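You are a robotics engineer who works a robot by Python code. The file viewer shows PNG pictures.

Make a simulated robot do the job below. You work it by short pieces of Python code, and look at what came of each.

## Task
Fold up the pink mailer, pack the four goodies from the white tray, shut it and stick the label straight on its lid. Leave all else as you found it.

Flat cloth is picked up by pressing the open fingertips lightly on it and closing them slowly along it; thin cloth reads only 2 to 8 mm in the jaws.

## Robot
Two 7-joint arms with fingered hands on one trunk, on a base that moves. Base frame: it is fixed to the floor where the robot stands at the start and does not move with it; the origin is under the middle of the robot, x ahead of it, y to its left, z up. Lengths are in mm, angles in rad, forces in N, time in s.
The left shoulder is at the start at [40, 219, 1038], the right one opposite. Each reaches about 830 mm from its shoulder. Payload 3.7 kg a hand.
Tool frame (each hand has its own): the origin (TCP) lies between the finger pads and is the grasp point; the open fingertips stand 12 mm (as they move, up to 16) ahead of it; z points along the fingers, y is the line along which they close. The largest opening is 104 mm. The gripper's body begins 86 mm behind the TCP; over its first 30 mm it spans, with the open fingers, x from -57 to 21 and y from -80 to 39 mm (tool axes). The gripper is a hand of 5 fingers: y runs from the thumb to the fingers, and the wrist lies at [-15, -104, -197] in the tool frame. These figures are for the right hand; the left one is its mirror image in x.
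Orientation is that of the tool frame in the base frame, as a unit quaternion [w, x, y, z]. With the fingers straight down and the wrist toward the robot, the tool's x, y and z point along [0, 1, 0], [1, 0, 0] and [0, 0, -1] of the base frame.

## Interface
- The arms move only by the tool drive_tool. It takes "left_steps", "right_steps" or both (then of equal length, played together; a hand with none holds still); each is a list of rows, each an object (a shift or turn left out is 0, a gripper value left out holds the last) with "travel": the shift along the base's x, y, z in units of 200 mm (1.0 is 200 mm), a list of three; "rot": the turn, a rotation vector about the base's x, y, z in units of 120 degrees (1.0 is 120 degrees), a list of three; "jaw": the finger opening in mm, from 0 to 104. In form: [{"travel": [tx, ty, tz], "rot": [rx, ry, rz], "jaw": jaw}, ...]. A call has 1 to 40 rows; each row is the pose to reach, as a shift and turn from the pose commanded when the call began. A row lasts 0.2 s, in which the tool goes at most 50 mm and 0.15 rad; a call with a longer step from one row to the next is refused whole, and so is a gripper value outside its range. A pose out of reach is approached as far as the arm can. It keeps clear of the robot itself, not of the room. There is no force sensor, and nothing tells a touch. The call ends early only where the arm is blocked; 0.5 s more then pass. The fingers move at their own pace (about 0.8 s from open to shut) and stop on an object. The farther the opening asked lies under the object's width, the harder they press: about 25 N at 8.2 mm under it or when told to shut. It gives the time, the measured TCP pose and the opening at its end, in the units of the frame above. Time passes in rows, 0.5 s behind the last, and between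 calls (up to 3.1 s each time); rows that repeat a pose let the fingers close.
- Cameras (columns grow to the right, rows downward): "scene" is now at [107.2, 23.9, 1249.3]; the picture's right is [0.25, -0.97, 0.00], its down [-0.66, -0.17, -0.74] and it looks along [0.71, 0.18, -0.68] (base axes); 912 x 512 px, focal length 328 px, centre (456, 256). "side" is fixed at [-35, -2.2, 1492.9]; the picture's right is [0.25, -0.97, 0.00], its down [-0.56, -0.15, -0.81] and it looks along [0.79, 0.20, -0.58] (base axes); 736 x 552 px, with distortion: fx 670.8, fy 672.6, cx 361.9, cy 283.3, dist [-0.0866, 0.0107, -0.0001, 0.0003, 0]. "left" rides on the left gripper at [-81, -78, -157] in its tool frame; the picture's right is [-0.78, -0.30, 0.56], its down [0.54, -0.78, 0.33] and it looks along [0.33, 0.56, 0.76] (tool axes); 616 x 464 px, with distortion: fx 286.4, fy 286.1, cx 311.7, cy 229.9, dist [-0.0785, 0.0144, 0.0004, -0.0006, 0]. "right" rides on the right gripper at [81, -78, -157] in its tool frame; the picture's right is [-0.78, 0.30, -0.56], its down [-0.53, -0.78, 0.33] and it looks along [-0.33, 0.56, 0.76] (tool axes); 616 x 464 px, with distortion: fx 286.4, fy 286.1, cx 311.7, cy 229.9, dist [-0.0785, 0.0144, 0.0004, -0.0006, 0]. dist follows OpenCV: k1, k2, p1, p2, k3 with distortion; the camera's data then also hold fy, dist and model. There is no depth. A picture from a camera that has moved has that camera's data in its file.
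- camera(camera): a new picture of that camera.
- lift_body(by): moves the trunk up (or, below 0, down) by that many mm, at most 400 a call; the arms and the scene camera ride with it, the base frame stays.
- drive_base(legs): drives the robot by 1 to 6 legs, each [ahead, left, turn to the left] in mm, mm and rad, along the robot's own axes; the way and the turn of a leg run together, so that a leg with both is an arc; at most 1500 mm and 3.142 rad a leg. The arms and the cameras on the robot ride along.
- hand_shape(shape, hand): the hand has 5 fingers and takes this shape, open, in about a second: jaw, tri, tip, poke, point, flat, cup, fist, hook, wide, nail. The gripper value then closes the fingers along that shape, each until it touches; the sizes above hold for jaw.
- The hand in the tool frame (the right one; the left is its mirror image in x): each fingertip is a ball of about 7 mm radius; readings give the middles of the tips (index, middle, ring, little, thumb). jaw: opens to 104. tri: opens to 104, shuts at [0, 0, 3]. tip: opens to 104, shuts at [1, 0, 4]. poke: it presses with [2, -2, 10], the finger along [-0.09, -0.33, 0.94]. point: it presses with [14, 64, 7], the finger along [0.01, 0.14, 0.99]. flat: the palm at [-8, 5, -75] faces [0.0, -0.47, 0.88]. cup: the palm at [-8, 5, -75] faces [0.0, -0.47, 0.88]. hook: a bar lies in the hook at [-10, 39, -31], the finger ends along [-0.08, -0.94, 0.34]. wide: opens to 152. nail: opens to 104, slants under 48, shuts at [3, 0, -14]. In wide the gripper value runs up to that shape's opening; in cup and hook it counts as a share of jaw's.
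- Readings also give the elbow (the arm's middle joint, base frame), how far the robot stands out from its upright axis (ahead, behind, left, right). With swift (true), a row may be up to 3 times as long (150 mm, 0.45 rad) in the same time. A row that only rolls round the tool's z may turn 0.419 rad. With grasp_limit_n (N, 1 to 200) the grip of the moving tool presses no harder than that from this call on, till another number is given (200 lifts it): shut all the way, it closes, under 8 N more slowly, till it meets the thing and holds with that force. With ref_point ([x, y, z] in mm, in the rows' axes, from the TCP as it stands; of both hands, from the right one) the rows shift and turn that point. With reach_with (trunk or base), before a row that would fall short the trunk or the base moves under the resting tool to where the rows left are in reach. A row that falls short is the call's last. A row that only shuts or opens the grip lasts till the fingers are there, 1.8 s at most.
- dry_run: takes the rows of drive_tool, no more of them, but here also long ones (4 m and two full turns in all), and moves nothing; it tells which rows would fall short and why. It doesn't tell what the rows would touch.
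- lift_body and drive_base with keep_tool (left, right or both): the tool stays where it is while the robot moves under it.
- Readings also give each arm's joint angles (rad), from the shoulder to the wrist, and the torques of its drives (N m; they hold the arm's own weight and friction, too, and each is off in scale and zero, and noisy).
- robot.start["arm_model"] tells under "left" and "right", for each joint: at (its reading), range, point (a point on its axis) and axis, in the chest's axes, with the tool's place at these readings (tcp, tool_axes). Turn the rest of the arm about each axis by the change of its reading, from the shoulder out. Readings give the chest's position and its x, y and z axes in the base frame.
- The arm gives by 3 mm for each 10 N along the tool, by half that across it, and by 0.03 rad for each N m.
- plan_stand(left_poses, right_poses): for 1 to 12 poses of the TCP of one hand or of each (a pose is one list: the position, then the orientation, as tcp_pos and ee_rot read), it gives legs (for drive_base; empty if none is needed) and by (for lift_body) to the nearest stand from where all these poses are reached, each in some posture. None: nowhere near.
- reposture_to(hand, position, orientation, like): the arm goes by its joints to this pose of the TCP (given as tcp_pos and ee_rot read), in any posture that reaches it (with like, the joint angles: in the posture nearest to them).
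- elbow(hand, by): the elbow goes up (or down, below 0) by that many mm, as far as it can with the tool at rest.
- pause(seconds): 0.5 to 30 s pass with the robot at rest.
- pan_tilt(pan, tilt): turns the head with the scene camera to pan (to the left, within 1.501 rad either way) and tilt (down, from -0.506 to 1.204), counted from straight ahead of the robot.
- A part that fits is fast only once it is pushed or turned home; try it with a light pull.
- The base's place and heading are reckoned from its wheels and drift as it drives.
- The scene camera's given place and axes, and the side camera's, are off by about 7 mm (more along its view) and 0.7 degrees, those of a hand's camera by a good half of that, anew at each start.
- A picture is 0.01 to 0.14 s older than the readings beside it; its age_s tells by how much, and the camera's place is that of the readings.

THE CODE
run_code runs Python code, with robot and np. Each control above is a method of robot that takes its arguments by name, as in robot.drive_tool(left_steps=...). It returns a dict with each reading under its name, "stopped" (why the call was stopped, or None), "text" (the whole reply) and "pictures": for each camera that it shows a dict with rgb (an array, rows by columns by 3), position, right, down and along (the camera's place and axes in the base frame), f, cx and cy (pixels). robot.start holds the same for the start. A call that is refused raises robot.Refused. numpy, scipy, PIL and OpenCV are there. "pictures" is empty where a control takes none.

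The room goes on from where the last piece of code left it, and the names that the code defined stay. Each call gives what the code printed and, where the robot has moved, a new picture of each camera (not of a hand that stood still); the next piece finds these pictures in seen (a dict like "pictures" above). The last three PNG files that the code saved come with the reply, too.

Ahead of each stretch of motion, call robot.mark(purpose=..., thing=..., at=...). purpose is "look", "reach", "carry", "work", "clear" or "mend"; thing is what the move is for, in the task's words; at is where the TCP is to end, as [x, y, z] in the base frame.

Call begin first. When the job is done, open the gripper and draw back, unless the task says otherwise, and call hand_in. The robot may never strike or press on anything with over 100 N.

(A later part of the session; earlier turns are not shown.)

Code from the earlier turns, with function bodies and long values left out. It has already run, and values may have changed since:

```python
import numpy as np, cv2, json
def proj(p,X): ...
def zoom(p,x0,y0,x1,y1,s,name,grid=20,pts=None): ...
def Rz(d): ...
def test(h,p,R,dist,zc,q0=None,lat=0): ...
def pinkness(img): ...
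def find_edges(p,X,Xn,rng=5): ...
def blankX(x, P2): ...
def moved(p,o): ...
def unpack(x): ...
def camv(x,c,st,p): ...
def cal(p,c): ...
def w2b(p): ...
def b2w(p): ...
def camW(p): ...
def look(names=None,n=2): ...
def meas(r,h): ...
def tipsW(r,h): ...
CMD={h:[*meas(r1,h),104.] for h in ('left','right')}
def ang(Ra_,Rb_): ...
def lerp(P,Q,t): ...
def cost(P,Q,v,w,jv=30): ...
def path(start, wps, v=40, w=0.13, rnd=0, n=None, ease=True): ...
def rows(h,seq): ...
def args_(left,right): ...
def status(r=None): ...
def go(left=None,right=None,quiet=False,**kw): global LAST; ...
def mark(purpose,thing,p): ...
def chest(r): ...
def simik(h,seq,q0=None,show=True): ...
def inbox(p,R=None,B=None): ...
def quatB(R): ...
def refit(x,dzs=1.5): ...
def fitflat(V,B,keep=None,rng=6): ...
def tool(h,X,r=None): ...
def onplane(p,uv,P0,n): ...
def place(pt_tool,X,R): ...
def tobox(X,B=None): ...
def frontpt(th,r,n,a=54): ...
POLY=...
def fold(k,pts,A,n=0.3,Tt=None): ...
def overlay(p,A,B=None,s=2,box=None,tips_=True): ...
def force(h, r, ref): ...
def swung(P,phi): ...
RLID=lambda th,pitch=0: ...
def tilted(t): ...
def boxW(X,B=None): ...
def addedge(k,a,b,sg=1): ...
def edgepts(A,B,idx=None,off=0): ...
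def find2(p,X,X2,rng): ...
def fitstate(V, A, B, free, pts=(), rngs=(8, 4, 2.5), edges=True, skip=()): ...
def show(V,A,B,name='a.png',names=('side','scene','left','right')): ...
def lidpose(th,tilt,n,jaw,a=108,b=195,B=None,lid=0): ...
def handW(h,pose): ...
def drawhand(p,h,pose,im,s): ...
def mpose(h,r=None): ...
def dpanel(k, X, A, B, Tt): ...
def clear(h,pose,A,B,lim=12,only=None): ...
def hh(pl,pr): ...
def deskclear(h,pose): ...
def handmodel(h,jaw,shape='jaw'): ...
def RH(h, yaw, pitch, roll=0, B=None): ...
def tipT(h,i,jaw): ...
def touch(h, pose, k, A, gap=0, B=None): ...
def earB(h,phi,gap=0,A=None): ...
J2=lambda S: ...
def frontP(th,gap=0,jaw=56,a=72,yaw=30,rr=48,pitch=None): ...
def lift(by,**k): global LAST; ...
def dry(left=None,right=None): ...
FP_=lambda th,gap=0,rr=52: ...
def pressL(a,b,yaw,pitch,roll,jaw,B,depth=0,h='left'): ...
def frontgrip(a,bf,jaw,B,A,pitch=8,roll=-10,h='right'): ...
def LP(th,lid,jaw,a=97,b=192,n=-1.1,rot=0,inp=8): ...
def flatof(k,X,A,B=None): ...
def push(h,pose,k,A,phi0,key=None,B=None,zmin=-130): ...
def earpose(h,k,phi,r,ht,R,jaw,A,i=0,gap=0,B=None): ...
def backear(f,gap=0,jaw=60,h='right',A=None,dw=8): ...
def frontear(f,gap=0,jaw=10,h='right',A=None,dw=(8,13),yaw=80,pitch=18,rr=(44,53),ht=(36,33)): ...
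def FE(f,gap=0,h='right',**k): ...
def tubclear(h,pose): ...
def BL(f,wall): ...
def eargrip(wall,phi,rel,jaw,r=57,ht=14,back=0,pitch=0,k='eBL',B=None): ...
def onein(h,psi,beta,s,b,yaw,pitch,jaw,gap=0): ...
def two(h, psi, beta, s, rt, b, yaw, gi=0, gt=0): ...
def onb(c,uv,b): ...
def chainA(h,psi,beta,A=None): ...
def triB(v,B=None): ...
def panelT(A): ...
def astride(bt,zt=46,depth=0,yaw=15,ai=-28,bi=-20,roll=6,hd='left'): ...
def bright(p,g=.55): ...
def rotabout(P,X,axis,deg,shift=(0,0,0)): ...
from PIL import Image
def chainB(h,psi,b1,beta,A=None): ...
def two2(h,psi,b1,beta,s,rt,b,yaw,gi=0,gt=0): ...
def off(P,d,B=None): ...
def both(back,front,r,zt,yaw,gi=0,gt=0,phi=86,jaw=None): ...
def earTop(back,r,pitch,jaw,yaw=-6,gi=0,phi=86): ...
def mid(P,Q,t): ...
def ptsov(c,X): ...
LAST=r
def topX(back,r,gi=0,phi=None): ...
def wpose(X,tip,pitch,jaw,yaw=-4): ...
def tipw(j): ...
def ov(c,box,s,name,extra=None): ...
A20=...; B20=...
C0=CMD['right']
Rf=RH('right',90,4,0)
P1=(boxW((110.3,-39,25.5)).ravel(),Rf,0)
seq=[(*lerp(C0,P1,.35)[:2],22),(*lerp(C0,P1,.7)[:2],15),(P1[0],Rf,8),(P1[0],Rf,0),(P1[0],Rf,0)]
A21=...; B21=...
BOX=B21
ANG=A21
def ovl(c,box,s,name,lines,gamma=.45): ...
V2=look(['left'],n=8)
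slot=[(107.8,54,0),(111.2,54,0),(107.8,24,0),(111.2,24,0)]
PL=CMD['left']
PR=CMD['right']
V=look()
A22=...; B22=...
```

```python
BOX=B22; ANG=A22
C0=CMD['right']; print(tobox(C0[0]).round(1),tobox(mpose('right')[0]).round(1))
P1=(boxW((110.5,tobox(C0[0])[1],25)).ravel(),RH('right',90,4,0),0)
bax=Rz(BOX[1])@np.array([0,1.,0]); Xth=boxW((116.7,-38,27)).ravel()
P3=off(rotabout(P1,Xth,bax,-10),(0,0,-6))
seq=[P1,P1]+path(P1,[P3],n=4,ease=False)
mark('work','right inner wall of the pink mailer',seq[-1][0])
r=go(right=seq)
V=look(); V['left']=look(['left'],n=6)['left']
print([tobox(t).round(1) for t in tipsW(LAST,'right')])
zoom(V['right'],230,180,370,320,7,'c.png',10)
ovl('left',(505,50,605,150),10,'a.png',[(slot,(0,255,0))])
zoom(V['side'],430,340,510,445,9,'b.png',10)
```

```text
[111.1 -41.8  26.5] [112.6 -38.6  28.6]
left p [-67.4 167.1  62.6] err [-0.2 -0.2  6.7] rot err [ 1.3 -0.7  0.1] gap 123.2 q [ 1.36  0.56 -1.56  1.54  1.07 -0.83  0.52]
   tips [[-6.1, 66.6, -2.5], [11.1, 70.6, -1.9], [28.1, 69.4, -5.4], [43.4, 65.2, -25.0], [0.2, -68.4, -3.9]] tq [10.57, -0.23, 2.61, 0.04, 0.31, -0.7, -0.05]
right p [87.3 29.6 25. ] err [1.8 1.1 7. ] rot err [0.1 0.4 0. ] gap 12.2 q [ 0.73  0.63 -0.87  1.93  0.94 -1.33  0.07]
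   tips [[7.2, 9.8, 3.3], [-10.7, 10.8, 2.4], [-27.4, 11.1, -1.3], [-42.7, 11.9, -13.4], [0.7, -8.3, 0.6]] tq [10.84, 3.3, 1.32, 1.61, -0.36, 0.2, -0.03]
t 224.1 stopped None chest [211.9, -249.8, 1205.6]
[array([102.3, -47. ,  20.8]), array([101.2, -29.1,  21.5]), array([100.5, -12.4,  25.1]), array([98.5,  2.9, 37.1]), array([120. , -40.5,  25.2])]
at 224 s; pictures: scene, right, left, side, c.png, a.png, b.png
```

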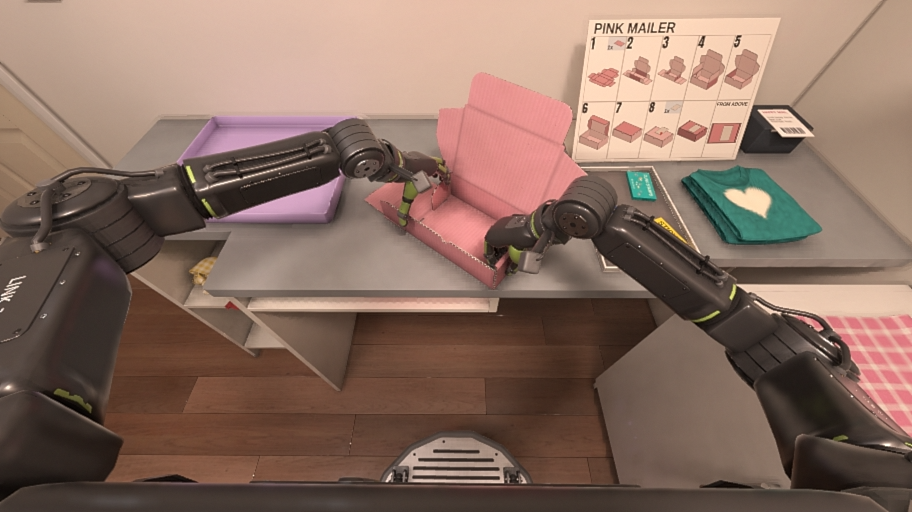

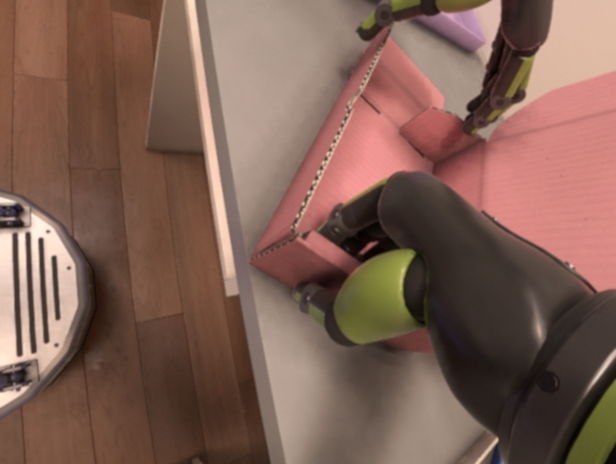

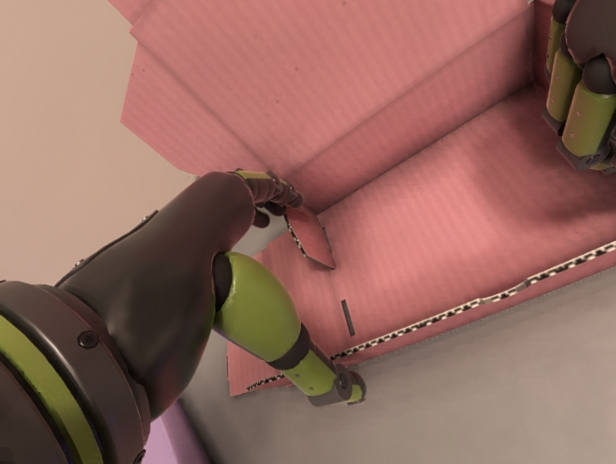

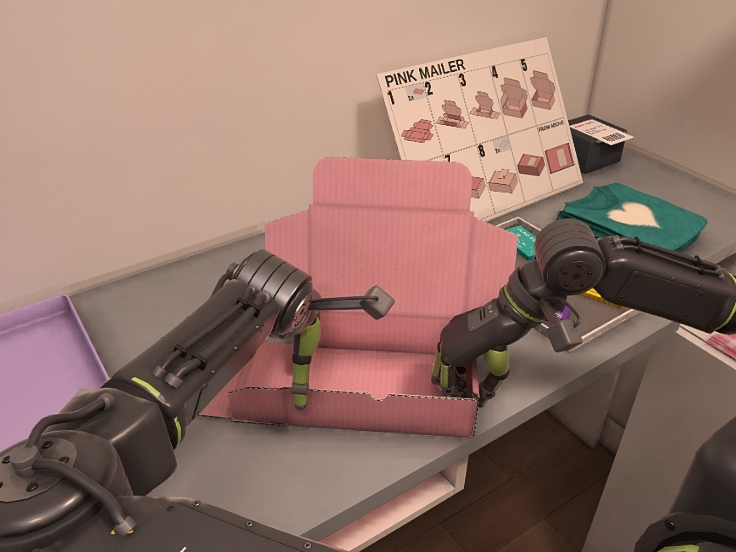

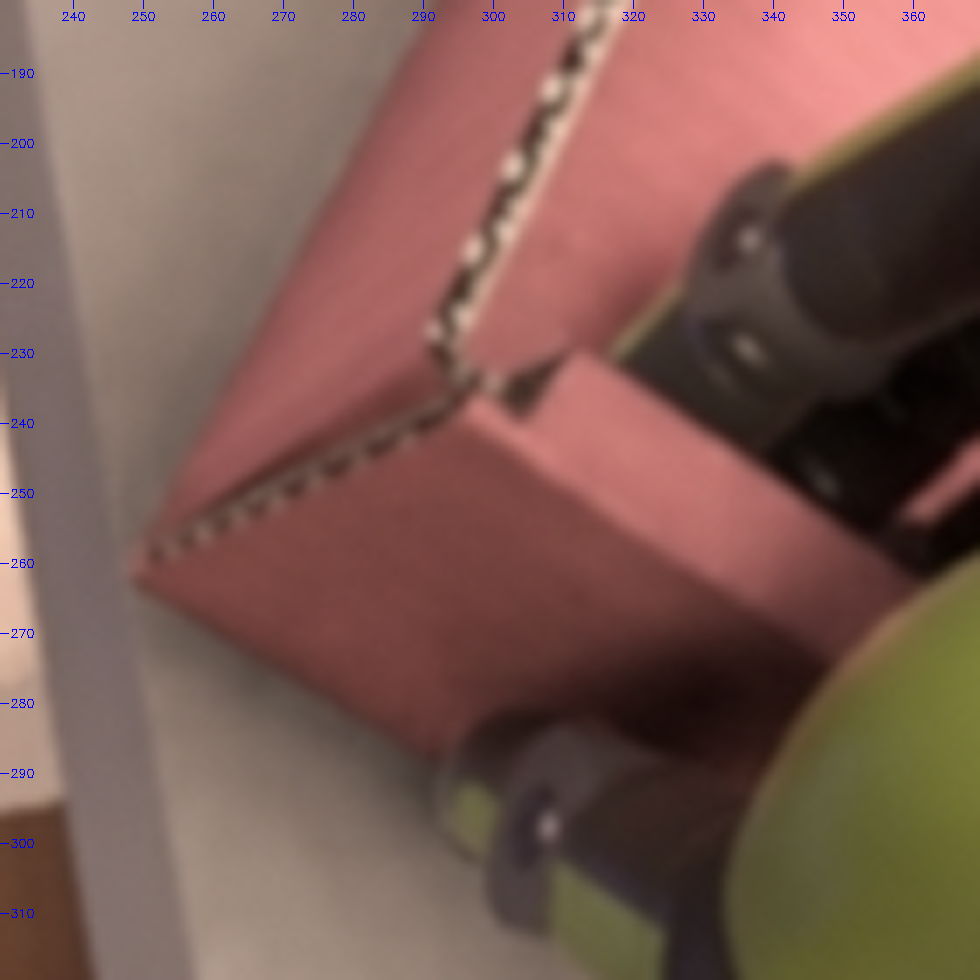

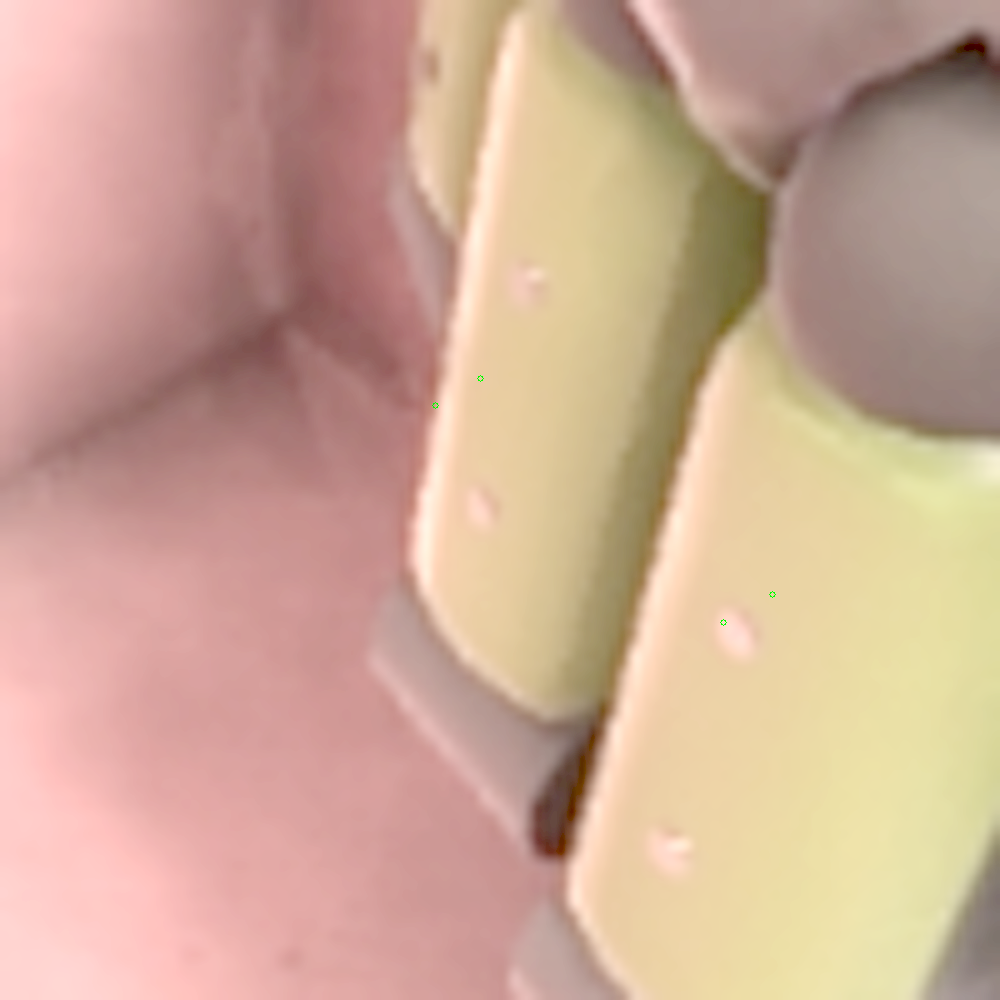

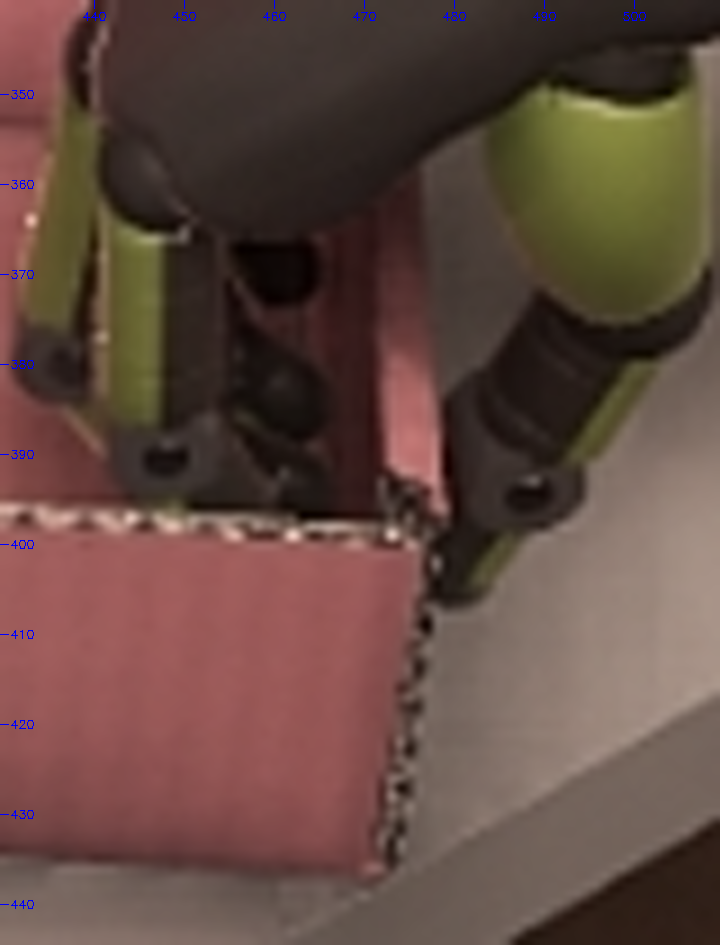

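```python
zoom(V['right'],280,215,330,260,20,'a.png',5)
zoom(V['side'],462,383,492,413,30,'b.png',5)
ovl('left',(515,55,575,115),16,'c.png',[(slot,(0,255,0)),([(108.4,b,0.3) for b in (68,62,56)],(0,0,255)),([(108.4,b,3) for b in (68,62,56)],(255,0,0))],gamma=1.3)
```

```text
at 224 s; pictures: a.png, b.png, c.png
```

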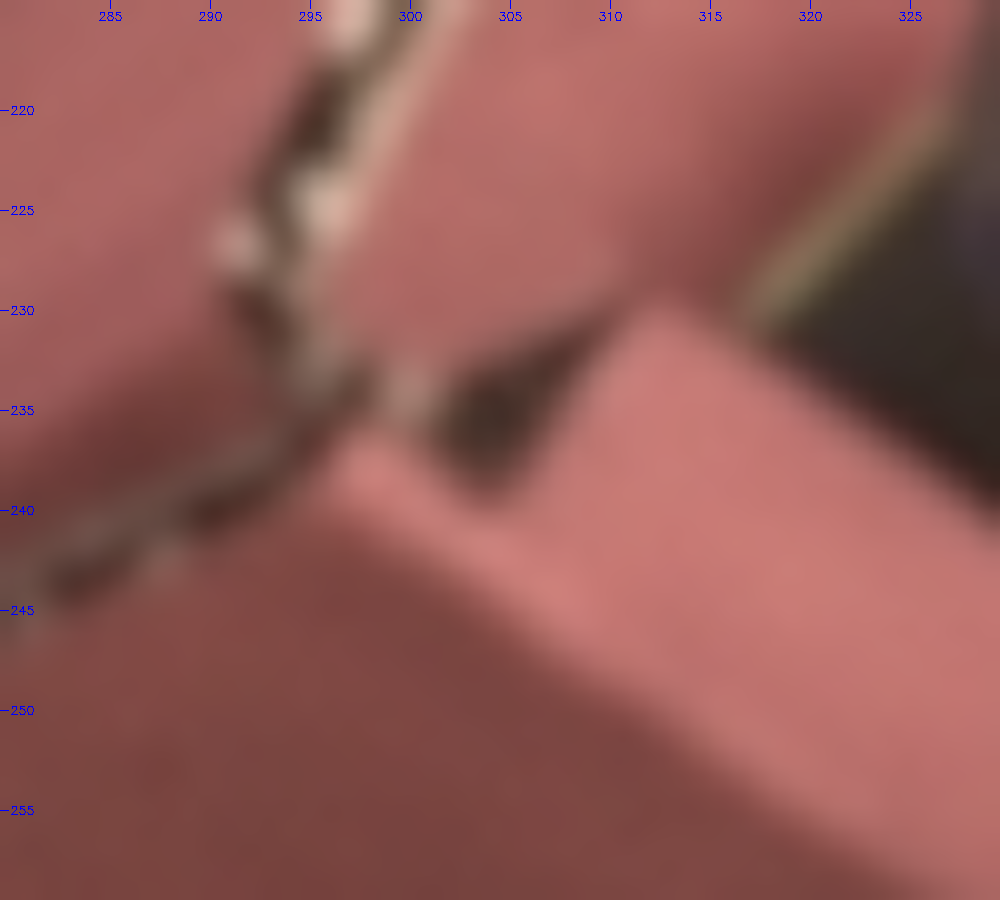

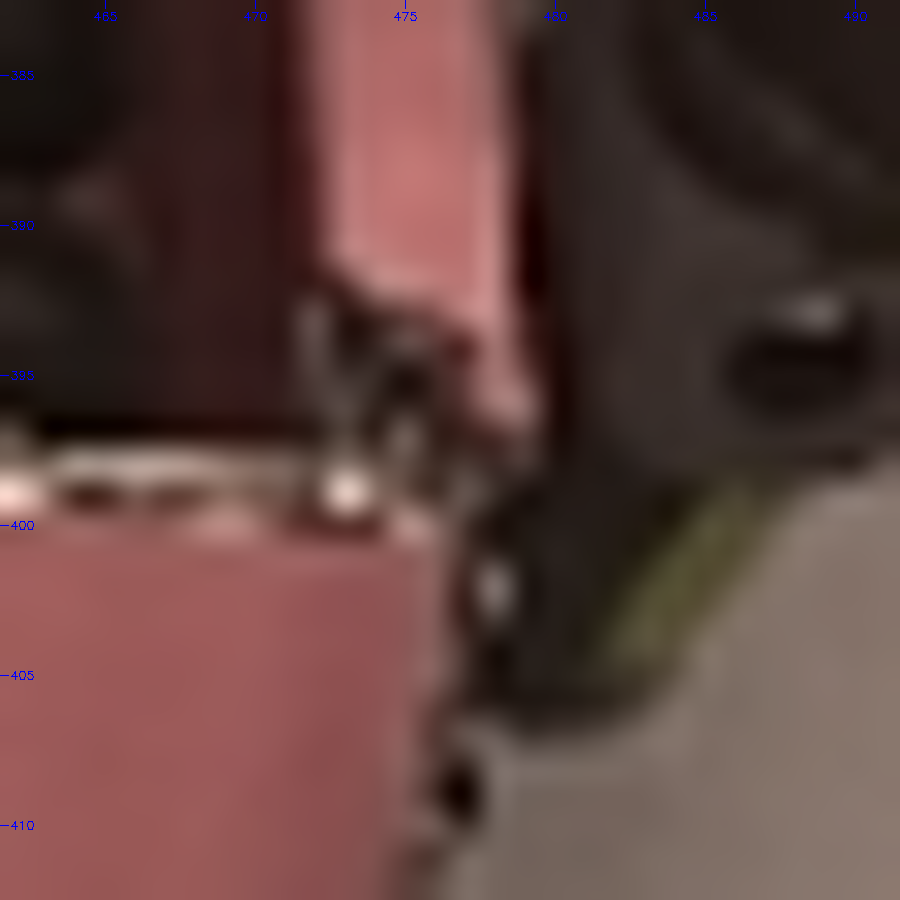

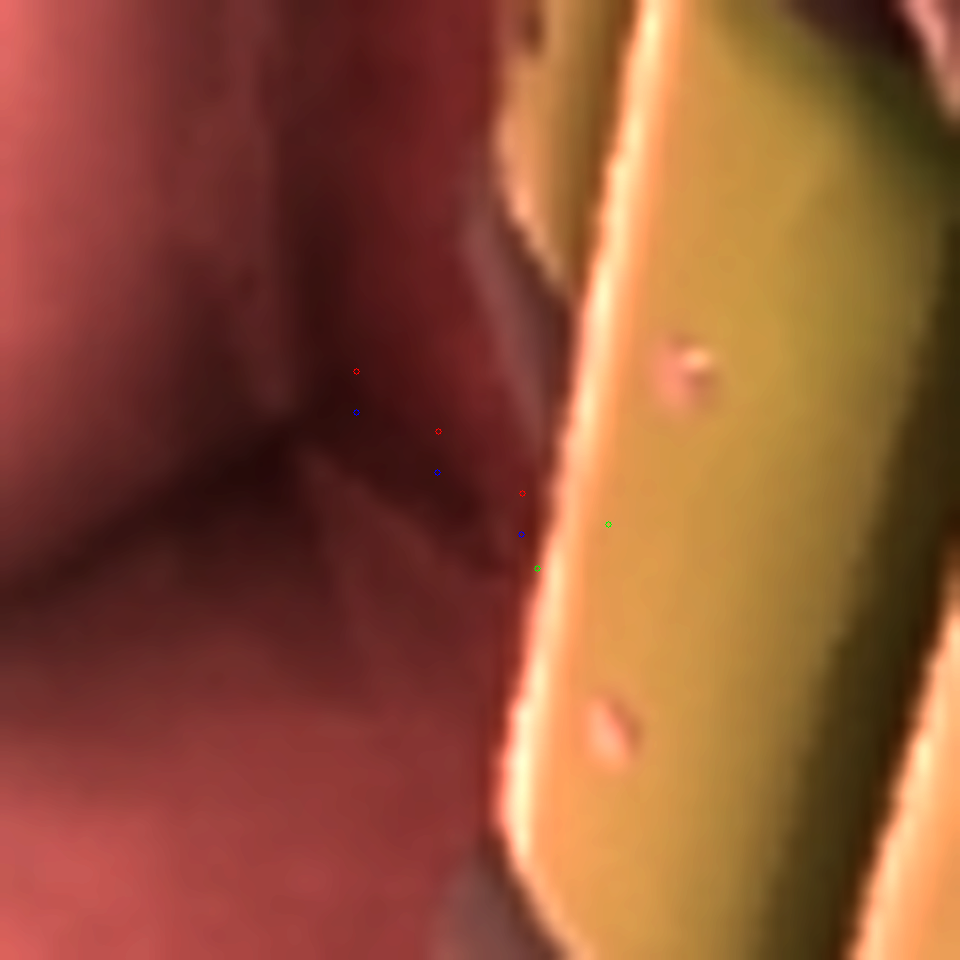

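```python
A23,B23=fitstate(V,{**ANG,'front':86},BOX,['front','back','lid','x','y','yaw'],skip=('eFR','eBR','eBL','spR','inR','outR','eFL'),rngs=(6,3,2.5))
BOX=B23; ANG=chainB('right',90,65,180,A23)
print(triB([('right',(311.5,229)),('side',(472.3,391.3))]),triB([('right',(296,238)),('side',(478.8,397))]))
def poke(X,yaw,pitch,roll=0,h='left'):
    R=RH(h,yaw,pitch,roll); c=np.array([2,-2,10.])-7*np.array([-.09,-.33,.94])
    if h=='left': c[0]*=-1
    return (place(c,boxW(X).ravel(),R),R,0)
for yaw,pitch in [(0,50),(15,50),(30,50),(15,40),(30,40),(45,45)]:
    P=poke((109.5,-65,78),yaw,pitch); print(yaw,pitch,'hh',round(hh(P,mpose('right')),1),clear('left',P,ANG,BOX,lim=8)); o=simik('left',path(CMD['left'],[P]))
```

```text
fit {'front': 85.2, 'back': 91.7, 'lid': -18.3, 'x': 22.6, 'y': 130.7, 'yaw': -38.8} {'front': 9, 'dustR': 28, 'tuck': 86, 'inL': 57, 'dustL': 83} pts 
(array([108.7, -71.1,  71.7]), array([1.1, 0.4])) (array([116.2, -75.5,  68.1]), array([0.1, 0. ]))
0 50 hh -9.3 {'front': (-4.5, (0, -14, -4)), 'eFR': (-0.4, (0, -14, -4)), 'outR': (0.8, (0, -10, -1)), 'spR': (-4.8, (0, -7, 3)), 'inR': (-4.6, (0, -7, 3))}
left max err 0.0 0.000 min margin 0.41 at row 6 [ 0.55  0.54 -1.23  2.1  -0.5  -0.71  1.19] end [ 0.47  0.51 -1.21  2.1  -0.63 -0.67  1.22]
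15 50 hh -12.4 {'front': (-4.4, (0, -14, -4)), 'eFR': (1.2, (0, -7, 3)), 'outR': (2.3, (0, -7, 3)), 'spR': (-3.9, (0, -7, 3)), 'inR': (-3.6, (0, -7, 3))}
left max err 0.0 0.000 min margin 0.49 at row 6 [ 0.56  0.61 -1.13  2.03 -0.11 -0.34  0.89] end [ 0.48  0.58 -1.09  2.02 -0.18 -0.28  0.88]
30 50 hh -18.5 {'front': (-4.8, (0, -17, -9)), 'eFR': (1.8, (0, -7, 3)), 'outR': (3.2, (0, -7, 3)), 'spR': (-3.1, (0, -7, 3)), 'inR': (-2.8, (0, -7, 3))}
left max err 0.0 0.000 min margin 0.62 at row 6 [ 0.89  0.71 -1.36  1.89  0.63 -0.14  0.43] end [ 0.83  0.68 -1.38  1.88  0.57  0.06  0.37]
15 40 hh -17.7 {'front': (-1.7, (0, -14, -4)), 'eFR': (2.0, (0, -7, 3)), 'outR': (3.0, (0, -7, 3)), 'spR': (-3.1, (0, -7, 3)), 'inR': (-2.9, (0, -7, 3))}
left max err 0.0 0.000 min margin 0.44 at row 6 [ 0.72  0.61 -1.26  2.08  0.05 -0.5   0.85] end [ 0.72  0.61 -1.26  2.08  0.05 -0.5   0.85]
30 40 hh -19.5 {'front': (-1.3, (0, -14, -4)), 'eFR': (2.8, (0, -7, 3)), 'outR': (4.0, (0, -7, 3)), 'spR': (-2.2, (0, -7, 3)), 'inR': (-2.0, (0, -7, 3))}
left max err 0.0 0.000 min margin 0.58 at row 7 [ 0.96  0.67 -1.44  1.93  0.74 -0.16  0.3 ] end [ 0.96  0.67 -1.44  1.93  0.74 -0.16  0.3 ]
45 45 hh -18.1 {'front': (-3.1, (0, -21, -13)), 'eFR': (2.8, (0, -7, 3)), 'outR': (4.2, (0, -7, 3)), 'spR': (-2.0, (0, -7, 3)), 'inR': (-1.8, (0, -7, 3))}
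left max err 0.0 0.000 min margin 0.76 at row 5 [ 1.11  0.69 -1.45  1.76  1.48 -0.34 -0.23] end [ 0.66  0.53 -0.98  1.71  1.99 -0.62 -1.17]
at 224 s; pictures: none, as the robot has not moved
```

```python
def midpress(X,yaw,pitch,jaw,roll=0,h='left',i=1):
    R=RH(h,yaw,pitch,roll); return (place(tipT(h,i,jaw),boxW(X).ravel(),R),R,jaw)
PRm=(mpose('right')[0],mpose('right')[1],10)
def hhw(pl,pr):
    C1,R1,T1=handW('left',pl);C2,R2,T2=handW('right',pr); D=np.linalg.norm(C1[:,None]-C2[None],axis=2)-R1[:,None]-R2[None]; i,j=np.unravel_index(D.argmin(),D.shape); return round(float(D.min()),1),T1[i].round(),T2[j].round()
for yaw,pitch,jaw in [(0,30,104),(10,30,104),(0,35,80),(10,35,80),(20,35,80),(10,42,64),(10,25,104)]:
    P=midpress((109.5,-66,78.5),yaw,pitch,jaw); print(yaw,pitch,jaw,hhw(P,PRm),clear('left',P,ANG,BOX,lim=8),tobox(P[0]+P[1]@tipT('left',4,jaw)).round(0)); o=simik('left',path(CMD['left'],[P]))
```

```text
0 30 104 (6.2, array([27., 59.,  0.]), array([ 10.,  27., -61.])) {'eFR': (4.6, (11, 59, 4)), 'outR': (4.2, (11, 59, 4)), 'spR': (0.3, (11, 59, 4)), 'inR': (0.0, (11, 59, 4))} [ 121. -169.   20.]
left max err 0.0 0.000 min margin 0.24 at row 6 [ 0.72  0.58 -1.44  2.27 -0.19 -1.05  1.11] end [ 0.72  0.58 -1.44  2.27 -0.19 -1.05  1.11]
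10 30 104 (3.8, array([27., 59.,  0.]), array([ 10.,  27., -61.])) {'eFR': (4.6, (11, 59, 4)), 'outR': (4.2, (11, 59, 4)), 'spR': (0.3, (11, 59, 4)), 'inR': (0.0, (11, 59, 4))} [ 103. -169.   20.]
left max err 0.0 0.000 min margin 0.27 at row 6 [ 0.74  0.68 -1.38  2.24  0.01 -0.78  0.94] end [ 0.74  0.68 -1.38  2.24  0.01 -0.78  0.94]
0 35 80 (6.4, array([27., 47.,  0.]), array([ 10.,  27., -61.])) {'eFR': (4.6, (11, 47, 4)), 'outR': (4.2, (11, 47, 4)), 'spR': (0.3, (11, 47, 4)), 'inR': (0.0, (11, 47, 4))} [ 120. -144.   25.]
left max err 0.0 0.000 min margin 0.28 at row 6 [ 0.66  0.57 -1.41  2.23 -0.31 -0.97  1.13] end [ 0.66  0.57 -1.41  2.23 -0.31 -0.97  1.13]
10 35 80 (4.0, array([27., 47.,  0.]), array([ 10.,  27., -61.])) {'eFR': (4.6, (11, 47, 4)), 'outR': (4.2, (11, 47, 4)), 'spR': (0.3, (11, 47, 4)), 'inR': (0.0, (11, 47, 4))} [ 107. -144.   25.]
left max err 0.0 0.000 min margin 0.31 at row 6 [ 0.66  0.66 -1.33  2.2  -0.11 -0.69  0.97] end [ 0.66  0.66 -1.33  2.2  -0.11 -0.69  0.97]
20 35 80 (-1.4, array([ 43.,  49., -15.]), array([ 10.,  25., -71.])) {'eFR': (4.6, (11, 47, 4)), 'outR': (4.2, (11, 47, 4)), 'spR': (0.3, (11, 47, 4)), 'inR': (0.0, (11, 47, 4))} [  93. -143.   25.]
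left max err 0.0 0.000 min margin 0.39 at row 6 [ 0.73  0.73 -1.32  2.13  0.21 -0.44  0.71] end [ 0.73  0.73 -1.32  2.13  0.21 -0.44  0.71]
10 42 64 (4.1, array([ 29.,  47., -16.]), array([  8.,  20., -84.])) {'eFR': (4.6, (11, 39, 4)), 'outR': (4.2, (11, 39, 4)), 'spR': (0.3, (11, 39, 4)), 'inR': (0.0, (11, 39, 4))} [ 110. -126.   27.]
left max err 0.0 0.000 min margin 0.37 at row 6 [ 0.52  0.64 -1.24  2.15 -0.3  -0.55  1.02] end [ 0.52  0.64 -1.24  2.15 -0.3  -0.55  1.02]
10 25 104 (2.5, array([ 43.,  61., -19.]), array([ 10.,  24., -76.])) {'eFR': (4.6, (11, 59, 4)), 'outR': (4.2, (11, 59, 4)), 'spR': (0.3, (11, 59, 4)), 'inR': (0.0, (11, 59, 4))} [ 102. -174.   30.]
left max err 0.0 0.000 min margin 0.26 at row 6 [ 0.84  0.66 -1.41  2.26  0.15 -0.88  0.92] end [ 0.84  0.66 -1.41  2.26  0.15 -0.88  0.92]
at 224 s; pictures: none, as the robot has not moved
```

```python
Pp=midpress((109.8,-67,78.5),-6,36,80); Ph=off(Pp,(0,-3,12))
L0=CMD['left']
u0=off((L0[0],L0[1],128),(0,0,12)); u1=off((L0[0],L0[1],128),(2,-6,42))
u2=midpress((20,-75,112),-5,26,92); u3=off(Pp,(-10,-14,24))
seq=[u0]+path(u0,[u1,u2,u3,(*Ph,12)],v=32,w=.12,rnd=2)
def handW2(P): return (P[0],P[1],min(P[2],104))
for q in seq: print(tobox(q[0]).round(0),round(q[2]),hhw(handW2(q),PRm)[0],clear('left',handW2(q),ANG,BOX,lim=10))
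dry(left=seq)
```

```text
[-93. -28.  68.] 128 130.0 {'front': (-4.7, (0, -57, -2)), 'eBL': (1.8, (27, 59, 0))}
[-92. -31.  83.] 128 140.8 {'front': (5.8, (0, -59, 3))}
[-70. -48.  95.] 122 123.6 {}
[-44. -67.  96.] 115 103.8 {}
[-18. -86.  95.] 107 78.3 {}
[   9. -102.   93.] 100 53.4 {}
[  38. -115.   90.] 93 28.7 {}
[  69. -122.   86.] 87 11.7 {}
[  91. -121.   82.] 84 10.1 {}
[ 102. -120.   80.] 82 10.8 {}
[ 113. -118.   76.] 81 10.6 {}
[ 122. -112.   70.] 80 7.4 {}
[ 125. -109.   66.] 80 6.1 {}
13 rows: every row is in reach
at 224 s; pictures: scene, side
```

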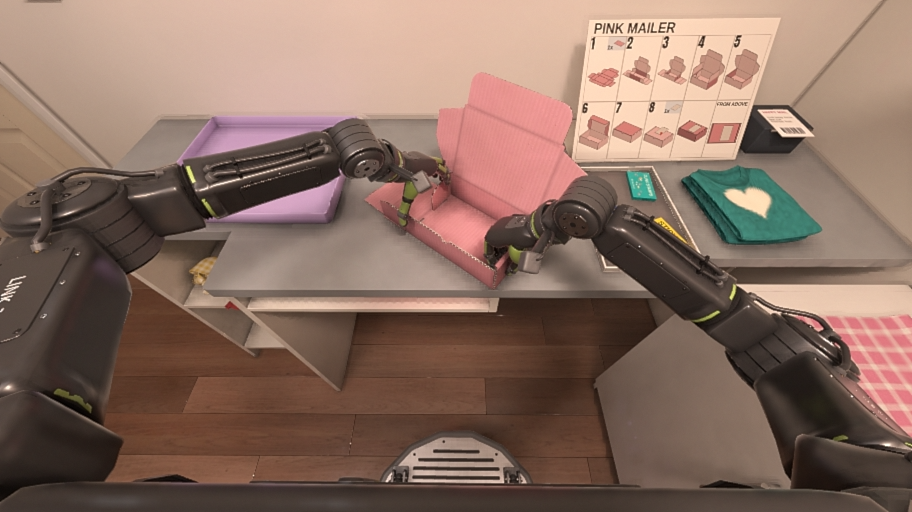

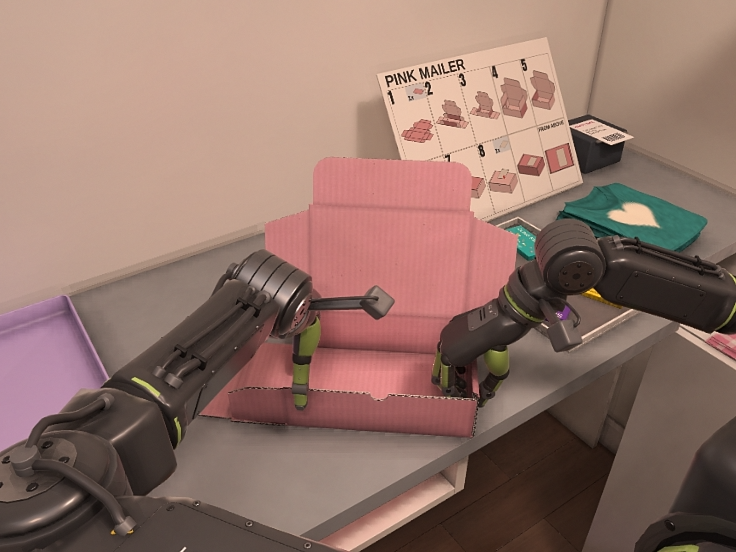

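```python
Ph=off(Pp,(0,-5,10)); u2=midpress((15,-85,108),-5,26,92); u3=off(Pp,(-8,-28,18))
seq=[u0]+path(u0,[u1,u2,u3,(*Ph,12)],v=32,w=.12,rnd=2)
print([hhw(handW2(q),PRm)[0] for q in seq],[clear('left',handW2(q),ANG,BOX,lim=8) for q in seq[2:]])
mark('reach','top of the right inner wall of the pink mailer',Ph[0])
go(left=seq)
V=look()
A24,B24=fitstate(V,ANG,BOX,['front','back','lid','x','y','yaw'],skip=('eFR','eBR','eBL','spR','inR','outR','eFL'),rngs=(6,3,2.5))
print([tobox(t,B24).round(1) for t in tipsW(LAST,'left')])
SP=fold('spR',POLY['spR'],ANG,n=-2.2)
zoom(V['right'],230,150,370,290,7,'c.png',10,pts=np.r_[ptsov('right',SP),proj(V['right'],np.array(tipsW(LAST,'left')))])
zoom(V['left'],230,150,400,320,6,'a.png',10,pts=np.r_[ptsov('left',SP),proj(V['left'],np.array(tipsW(LAST,'left')))])
```

```text
[130.0, 140.6, 125.3, 107.0, 83.3, 60.8, 39.1, 25.7, 22.6, 23.4, 23.1, 19.5, 12.1, 8.5] [{}, {}, {}, {}, {}, {}, {}, {}, {}, {}, {}, {}]
left p [ 49.2 -36.   63.9] err [-1.3 -1.9 -0.2] rot err [-0.   0.2  0.3] gap 81.8 q [ 0.75  0.51 -1.56  2.27 -0.42 -1.2   1.28]
   tips [[-5.9, 47.0, 4.1], [10.9, 47.4, 4.6], [27.2, 48.3, 0.4], [41.9, 44.5, -12.4], [-0.1, -47.6, 3.1]] tq [8.28, -0.88, 4.43, 3.76, -1.13, 0.24, -0.03]
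right p [87.4 28.5 23.6] err [ 1.9 -0.   5.6] rot err [0.  0.5 0. ] gap 12.3 q [ 0.73  0.62 -0.87  1.93  0.94 -1.33  0.06]
   tips [[4.6, 9.5, 1.8], [-10.7, 10.8, 2.4], [-27.4, 11.1, -1.3], [-42.0, 10.0, -12.6], [0.1, -8.3, 0.7]] tq [10.76, 4.09, 1.65, 1.03, -0.84, 0.27, -0.08]
t 227.4 stopped None chest [212.0, -249.2, 1207.2]
fit {'front': 85.4, 'back': 91.1, 'lid': -16.7, 'x': 22.7, 'y': 131.4, 'yaw': -38.9} {'front': 8, 'dustR': 33, 'tuck': 121, 'inL': 83, 'dustL': 69} pts 
[array([127.2, -72.7,  88.1]), array([110.4, -73.9,  88. ]), array([ 94.4, -77.5,  92. ]), array([ 81. , -89.6, 100.2]), array([ 129.9, -150.1,   33.5])]
at 227 s; pictures: scene, left, side, c.png, a.png
```

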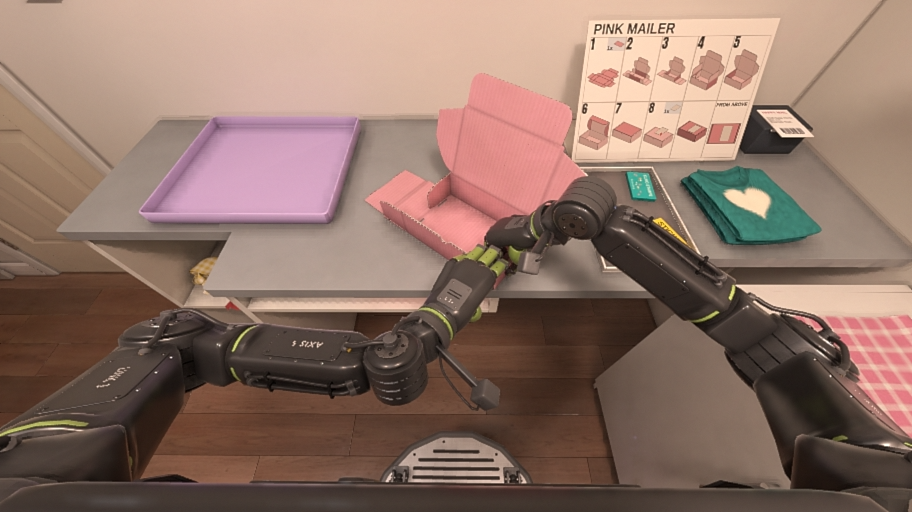

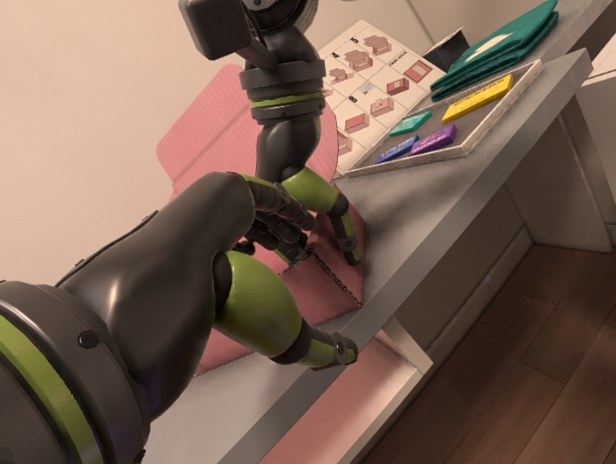

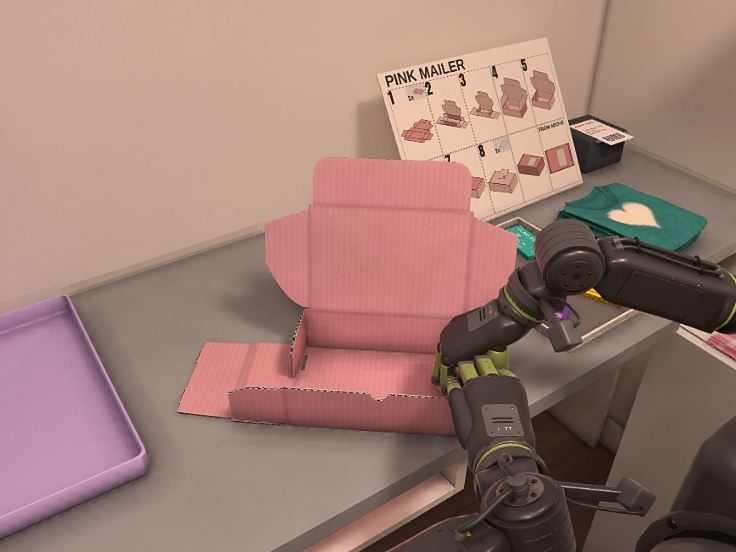

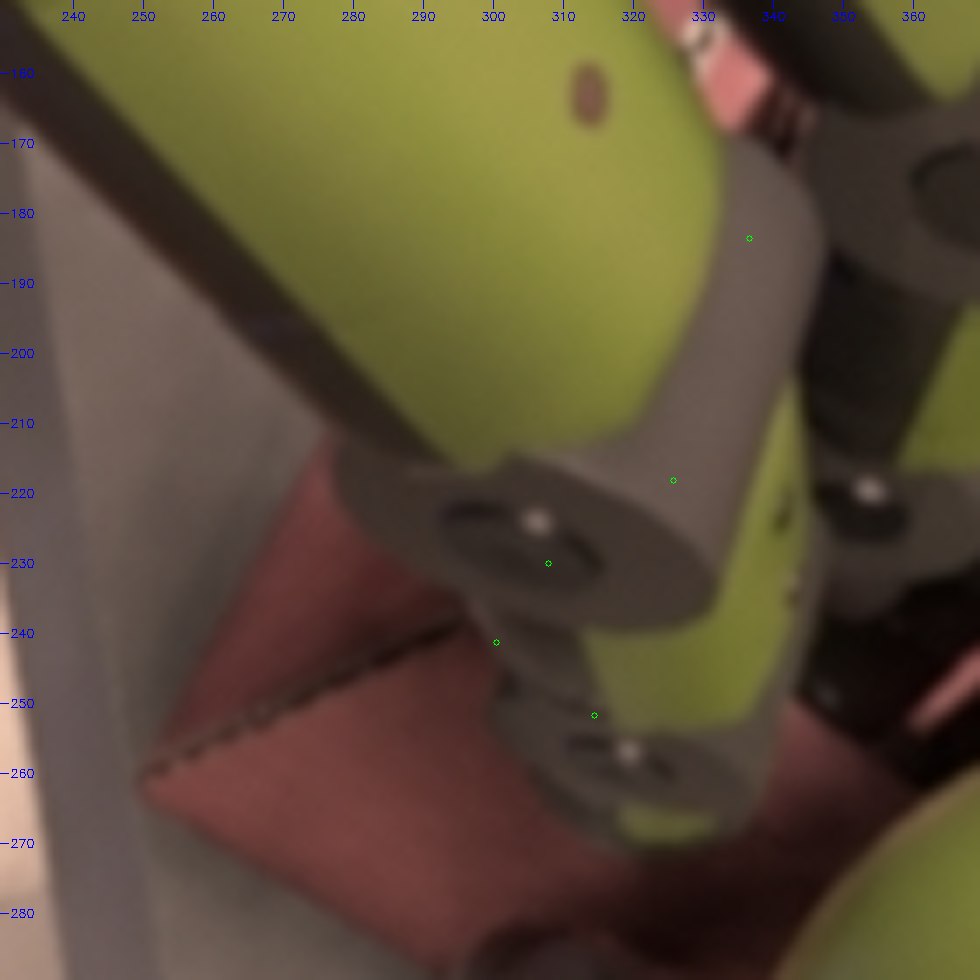

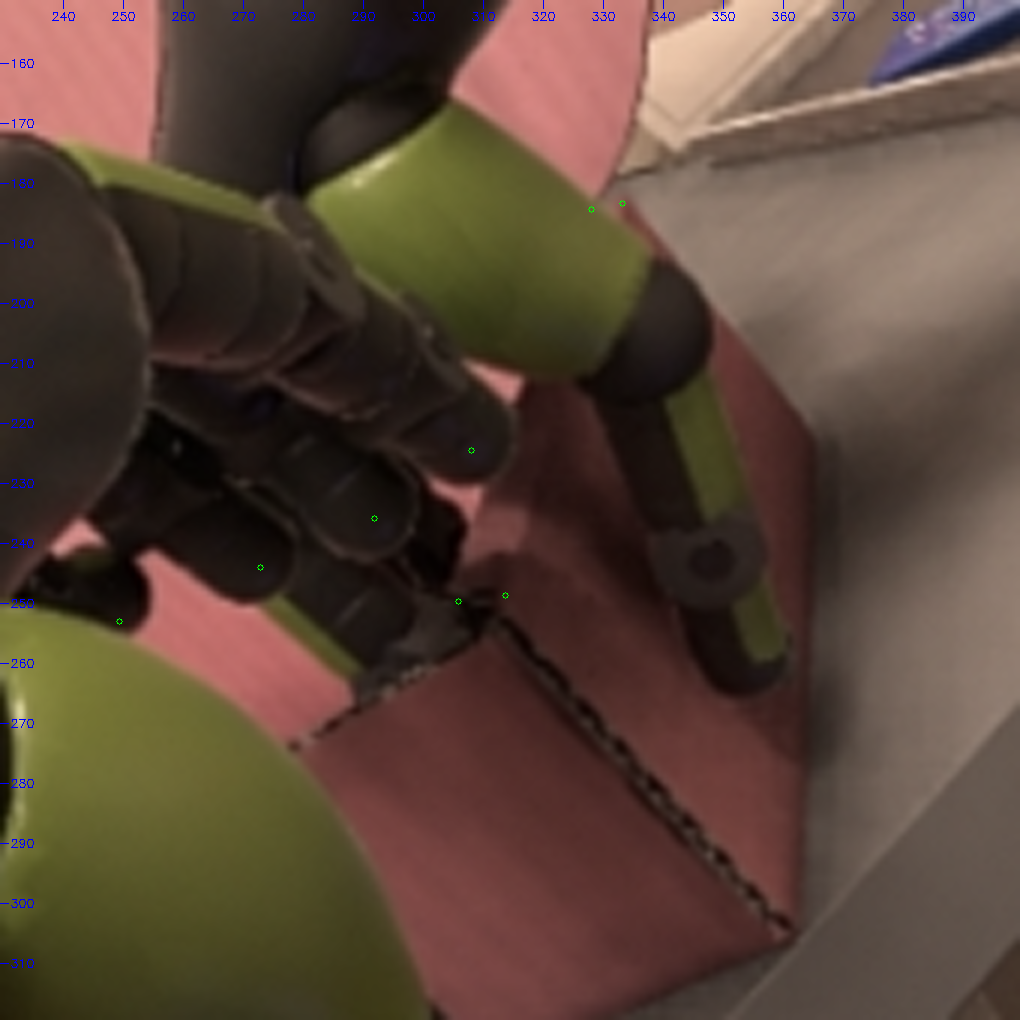

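```python
BOX=B24
C0=CMD['left']; Pc=off(C0,(-0.8,7.4,-9))
seq=path(C0,[off(Pc,(0,0,3)),Pc,off(Pc,(0,0,-14))],v=4,w=.1); print(len(seq))
mark('work','top of the right inner wall of the pink mailer',seq[-1][0])
go(left=seq)
V=look()
print([tobox(t).round(1) for t in tipsW(LAST,'left')])
zoom(V['left'],250,180,400,330,6.5,'a.png',10)
zoom(V['right'],230,150,400,320,6,'c.png',10)
zoom(V['side'],420,340,520,440,9,'b.png',10)
```

```text
8
left p [ 51.7 -32.   48.4] err [-2.9 -4.2  7.3] rot err [ 1.1 -0.5  0.3] gap 84.2 q [ 0.73  0.51 -1.58  2.2  -0.49 -1.14  1.33]
   tips [[-5.9, 47.0, 4.1], [10.9, 51.7, 3.4], [27.2, 48.3, 0.4], [41.9, 44.5, -12.4], [-0.1, -47.6, 3.1]] tq [5.45, 0.81, 1.55, 0.85, 0.69, -0.15, 0.02]
right p [87.5 28.5 23.6] err [ 2.1 -0.   5.6] rot err [0.1 0.4 0. ] gap 12.1 q [ 0.72  0.62 -0.87  1.93  0.94 -1.32  0.06]
   tips [[6.2, 9.9, 3.0], [-10.7, 10.8, 2.4], [-27.4, 11.1, -1.3], [-42.0, 10.0, -12.6], [0.1, -8.3, 0.7]] tq [10.43, 3.3, 1.0, 1.68, -0.18, 0.16, 0.03]
t 229.4 stopped None chest [210.6, -249.6, 1208.5]
[array([126.7, -68.6,  73.6]), array([109.7, -67.2,  77. ]), array([ 94. , -73.5,  77.4]), array([ 80.6, -85.8,  85.3]), array([ 129.2, -144.7,   17.1])]
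at 229 s; pictures: scene, left, side, a.png, c.png, b.png
```

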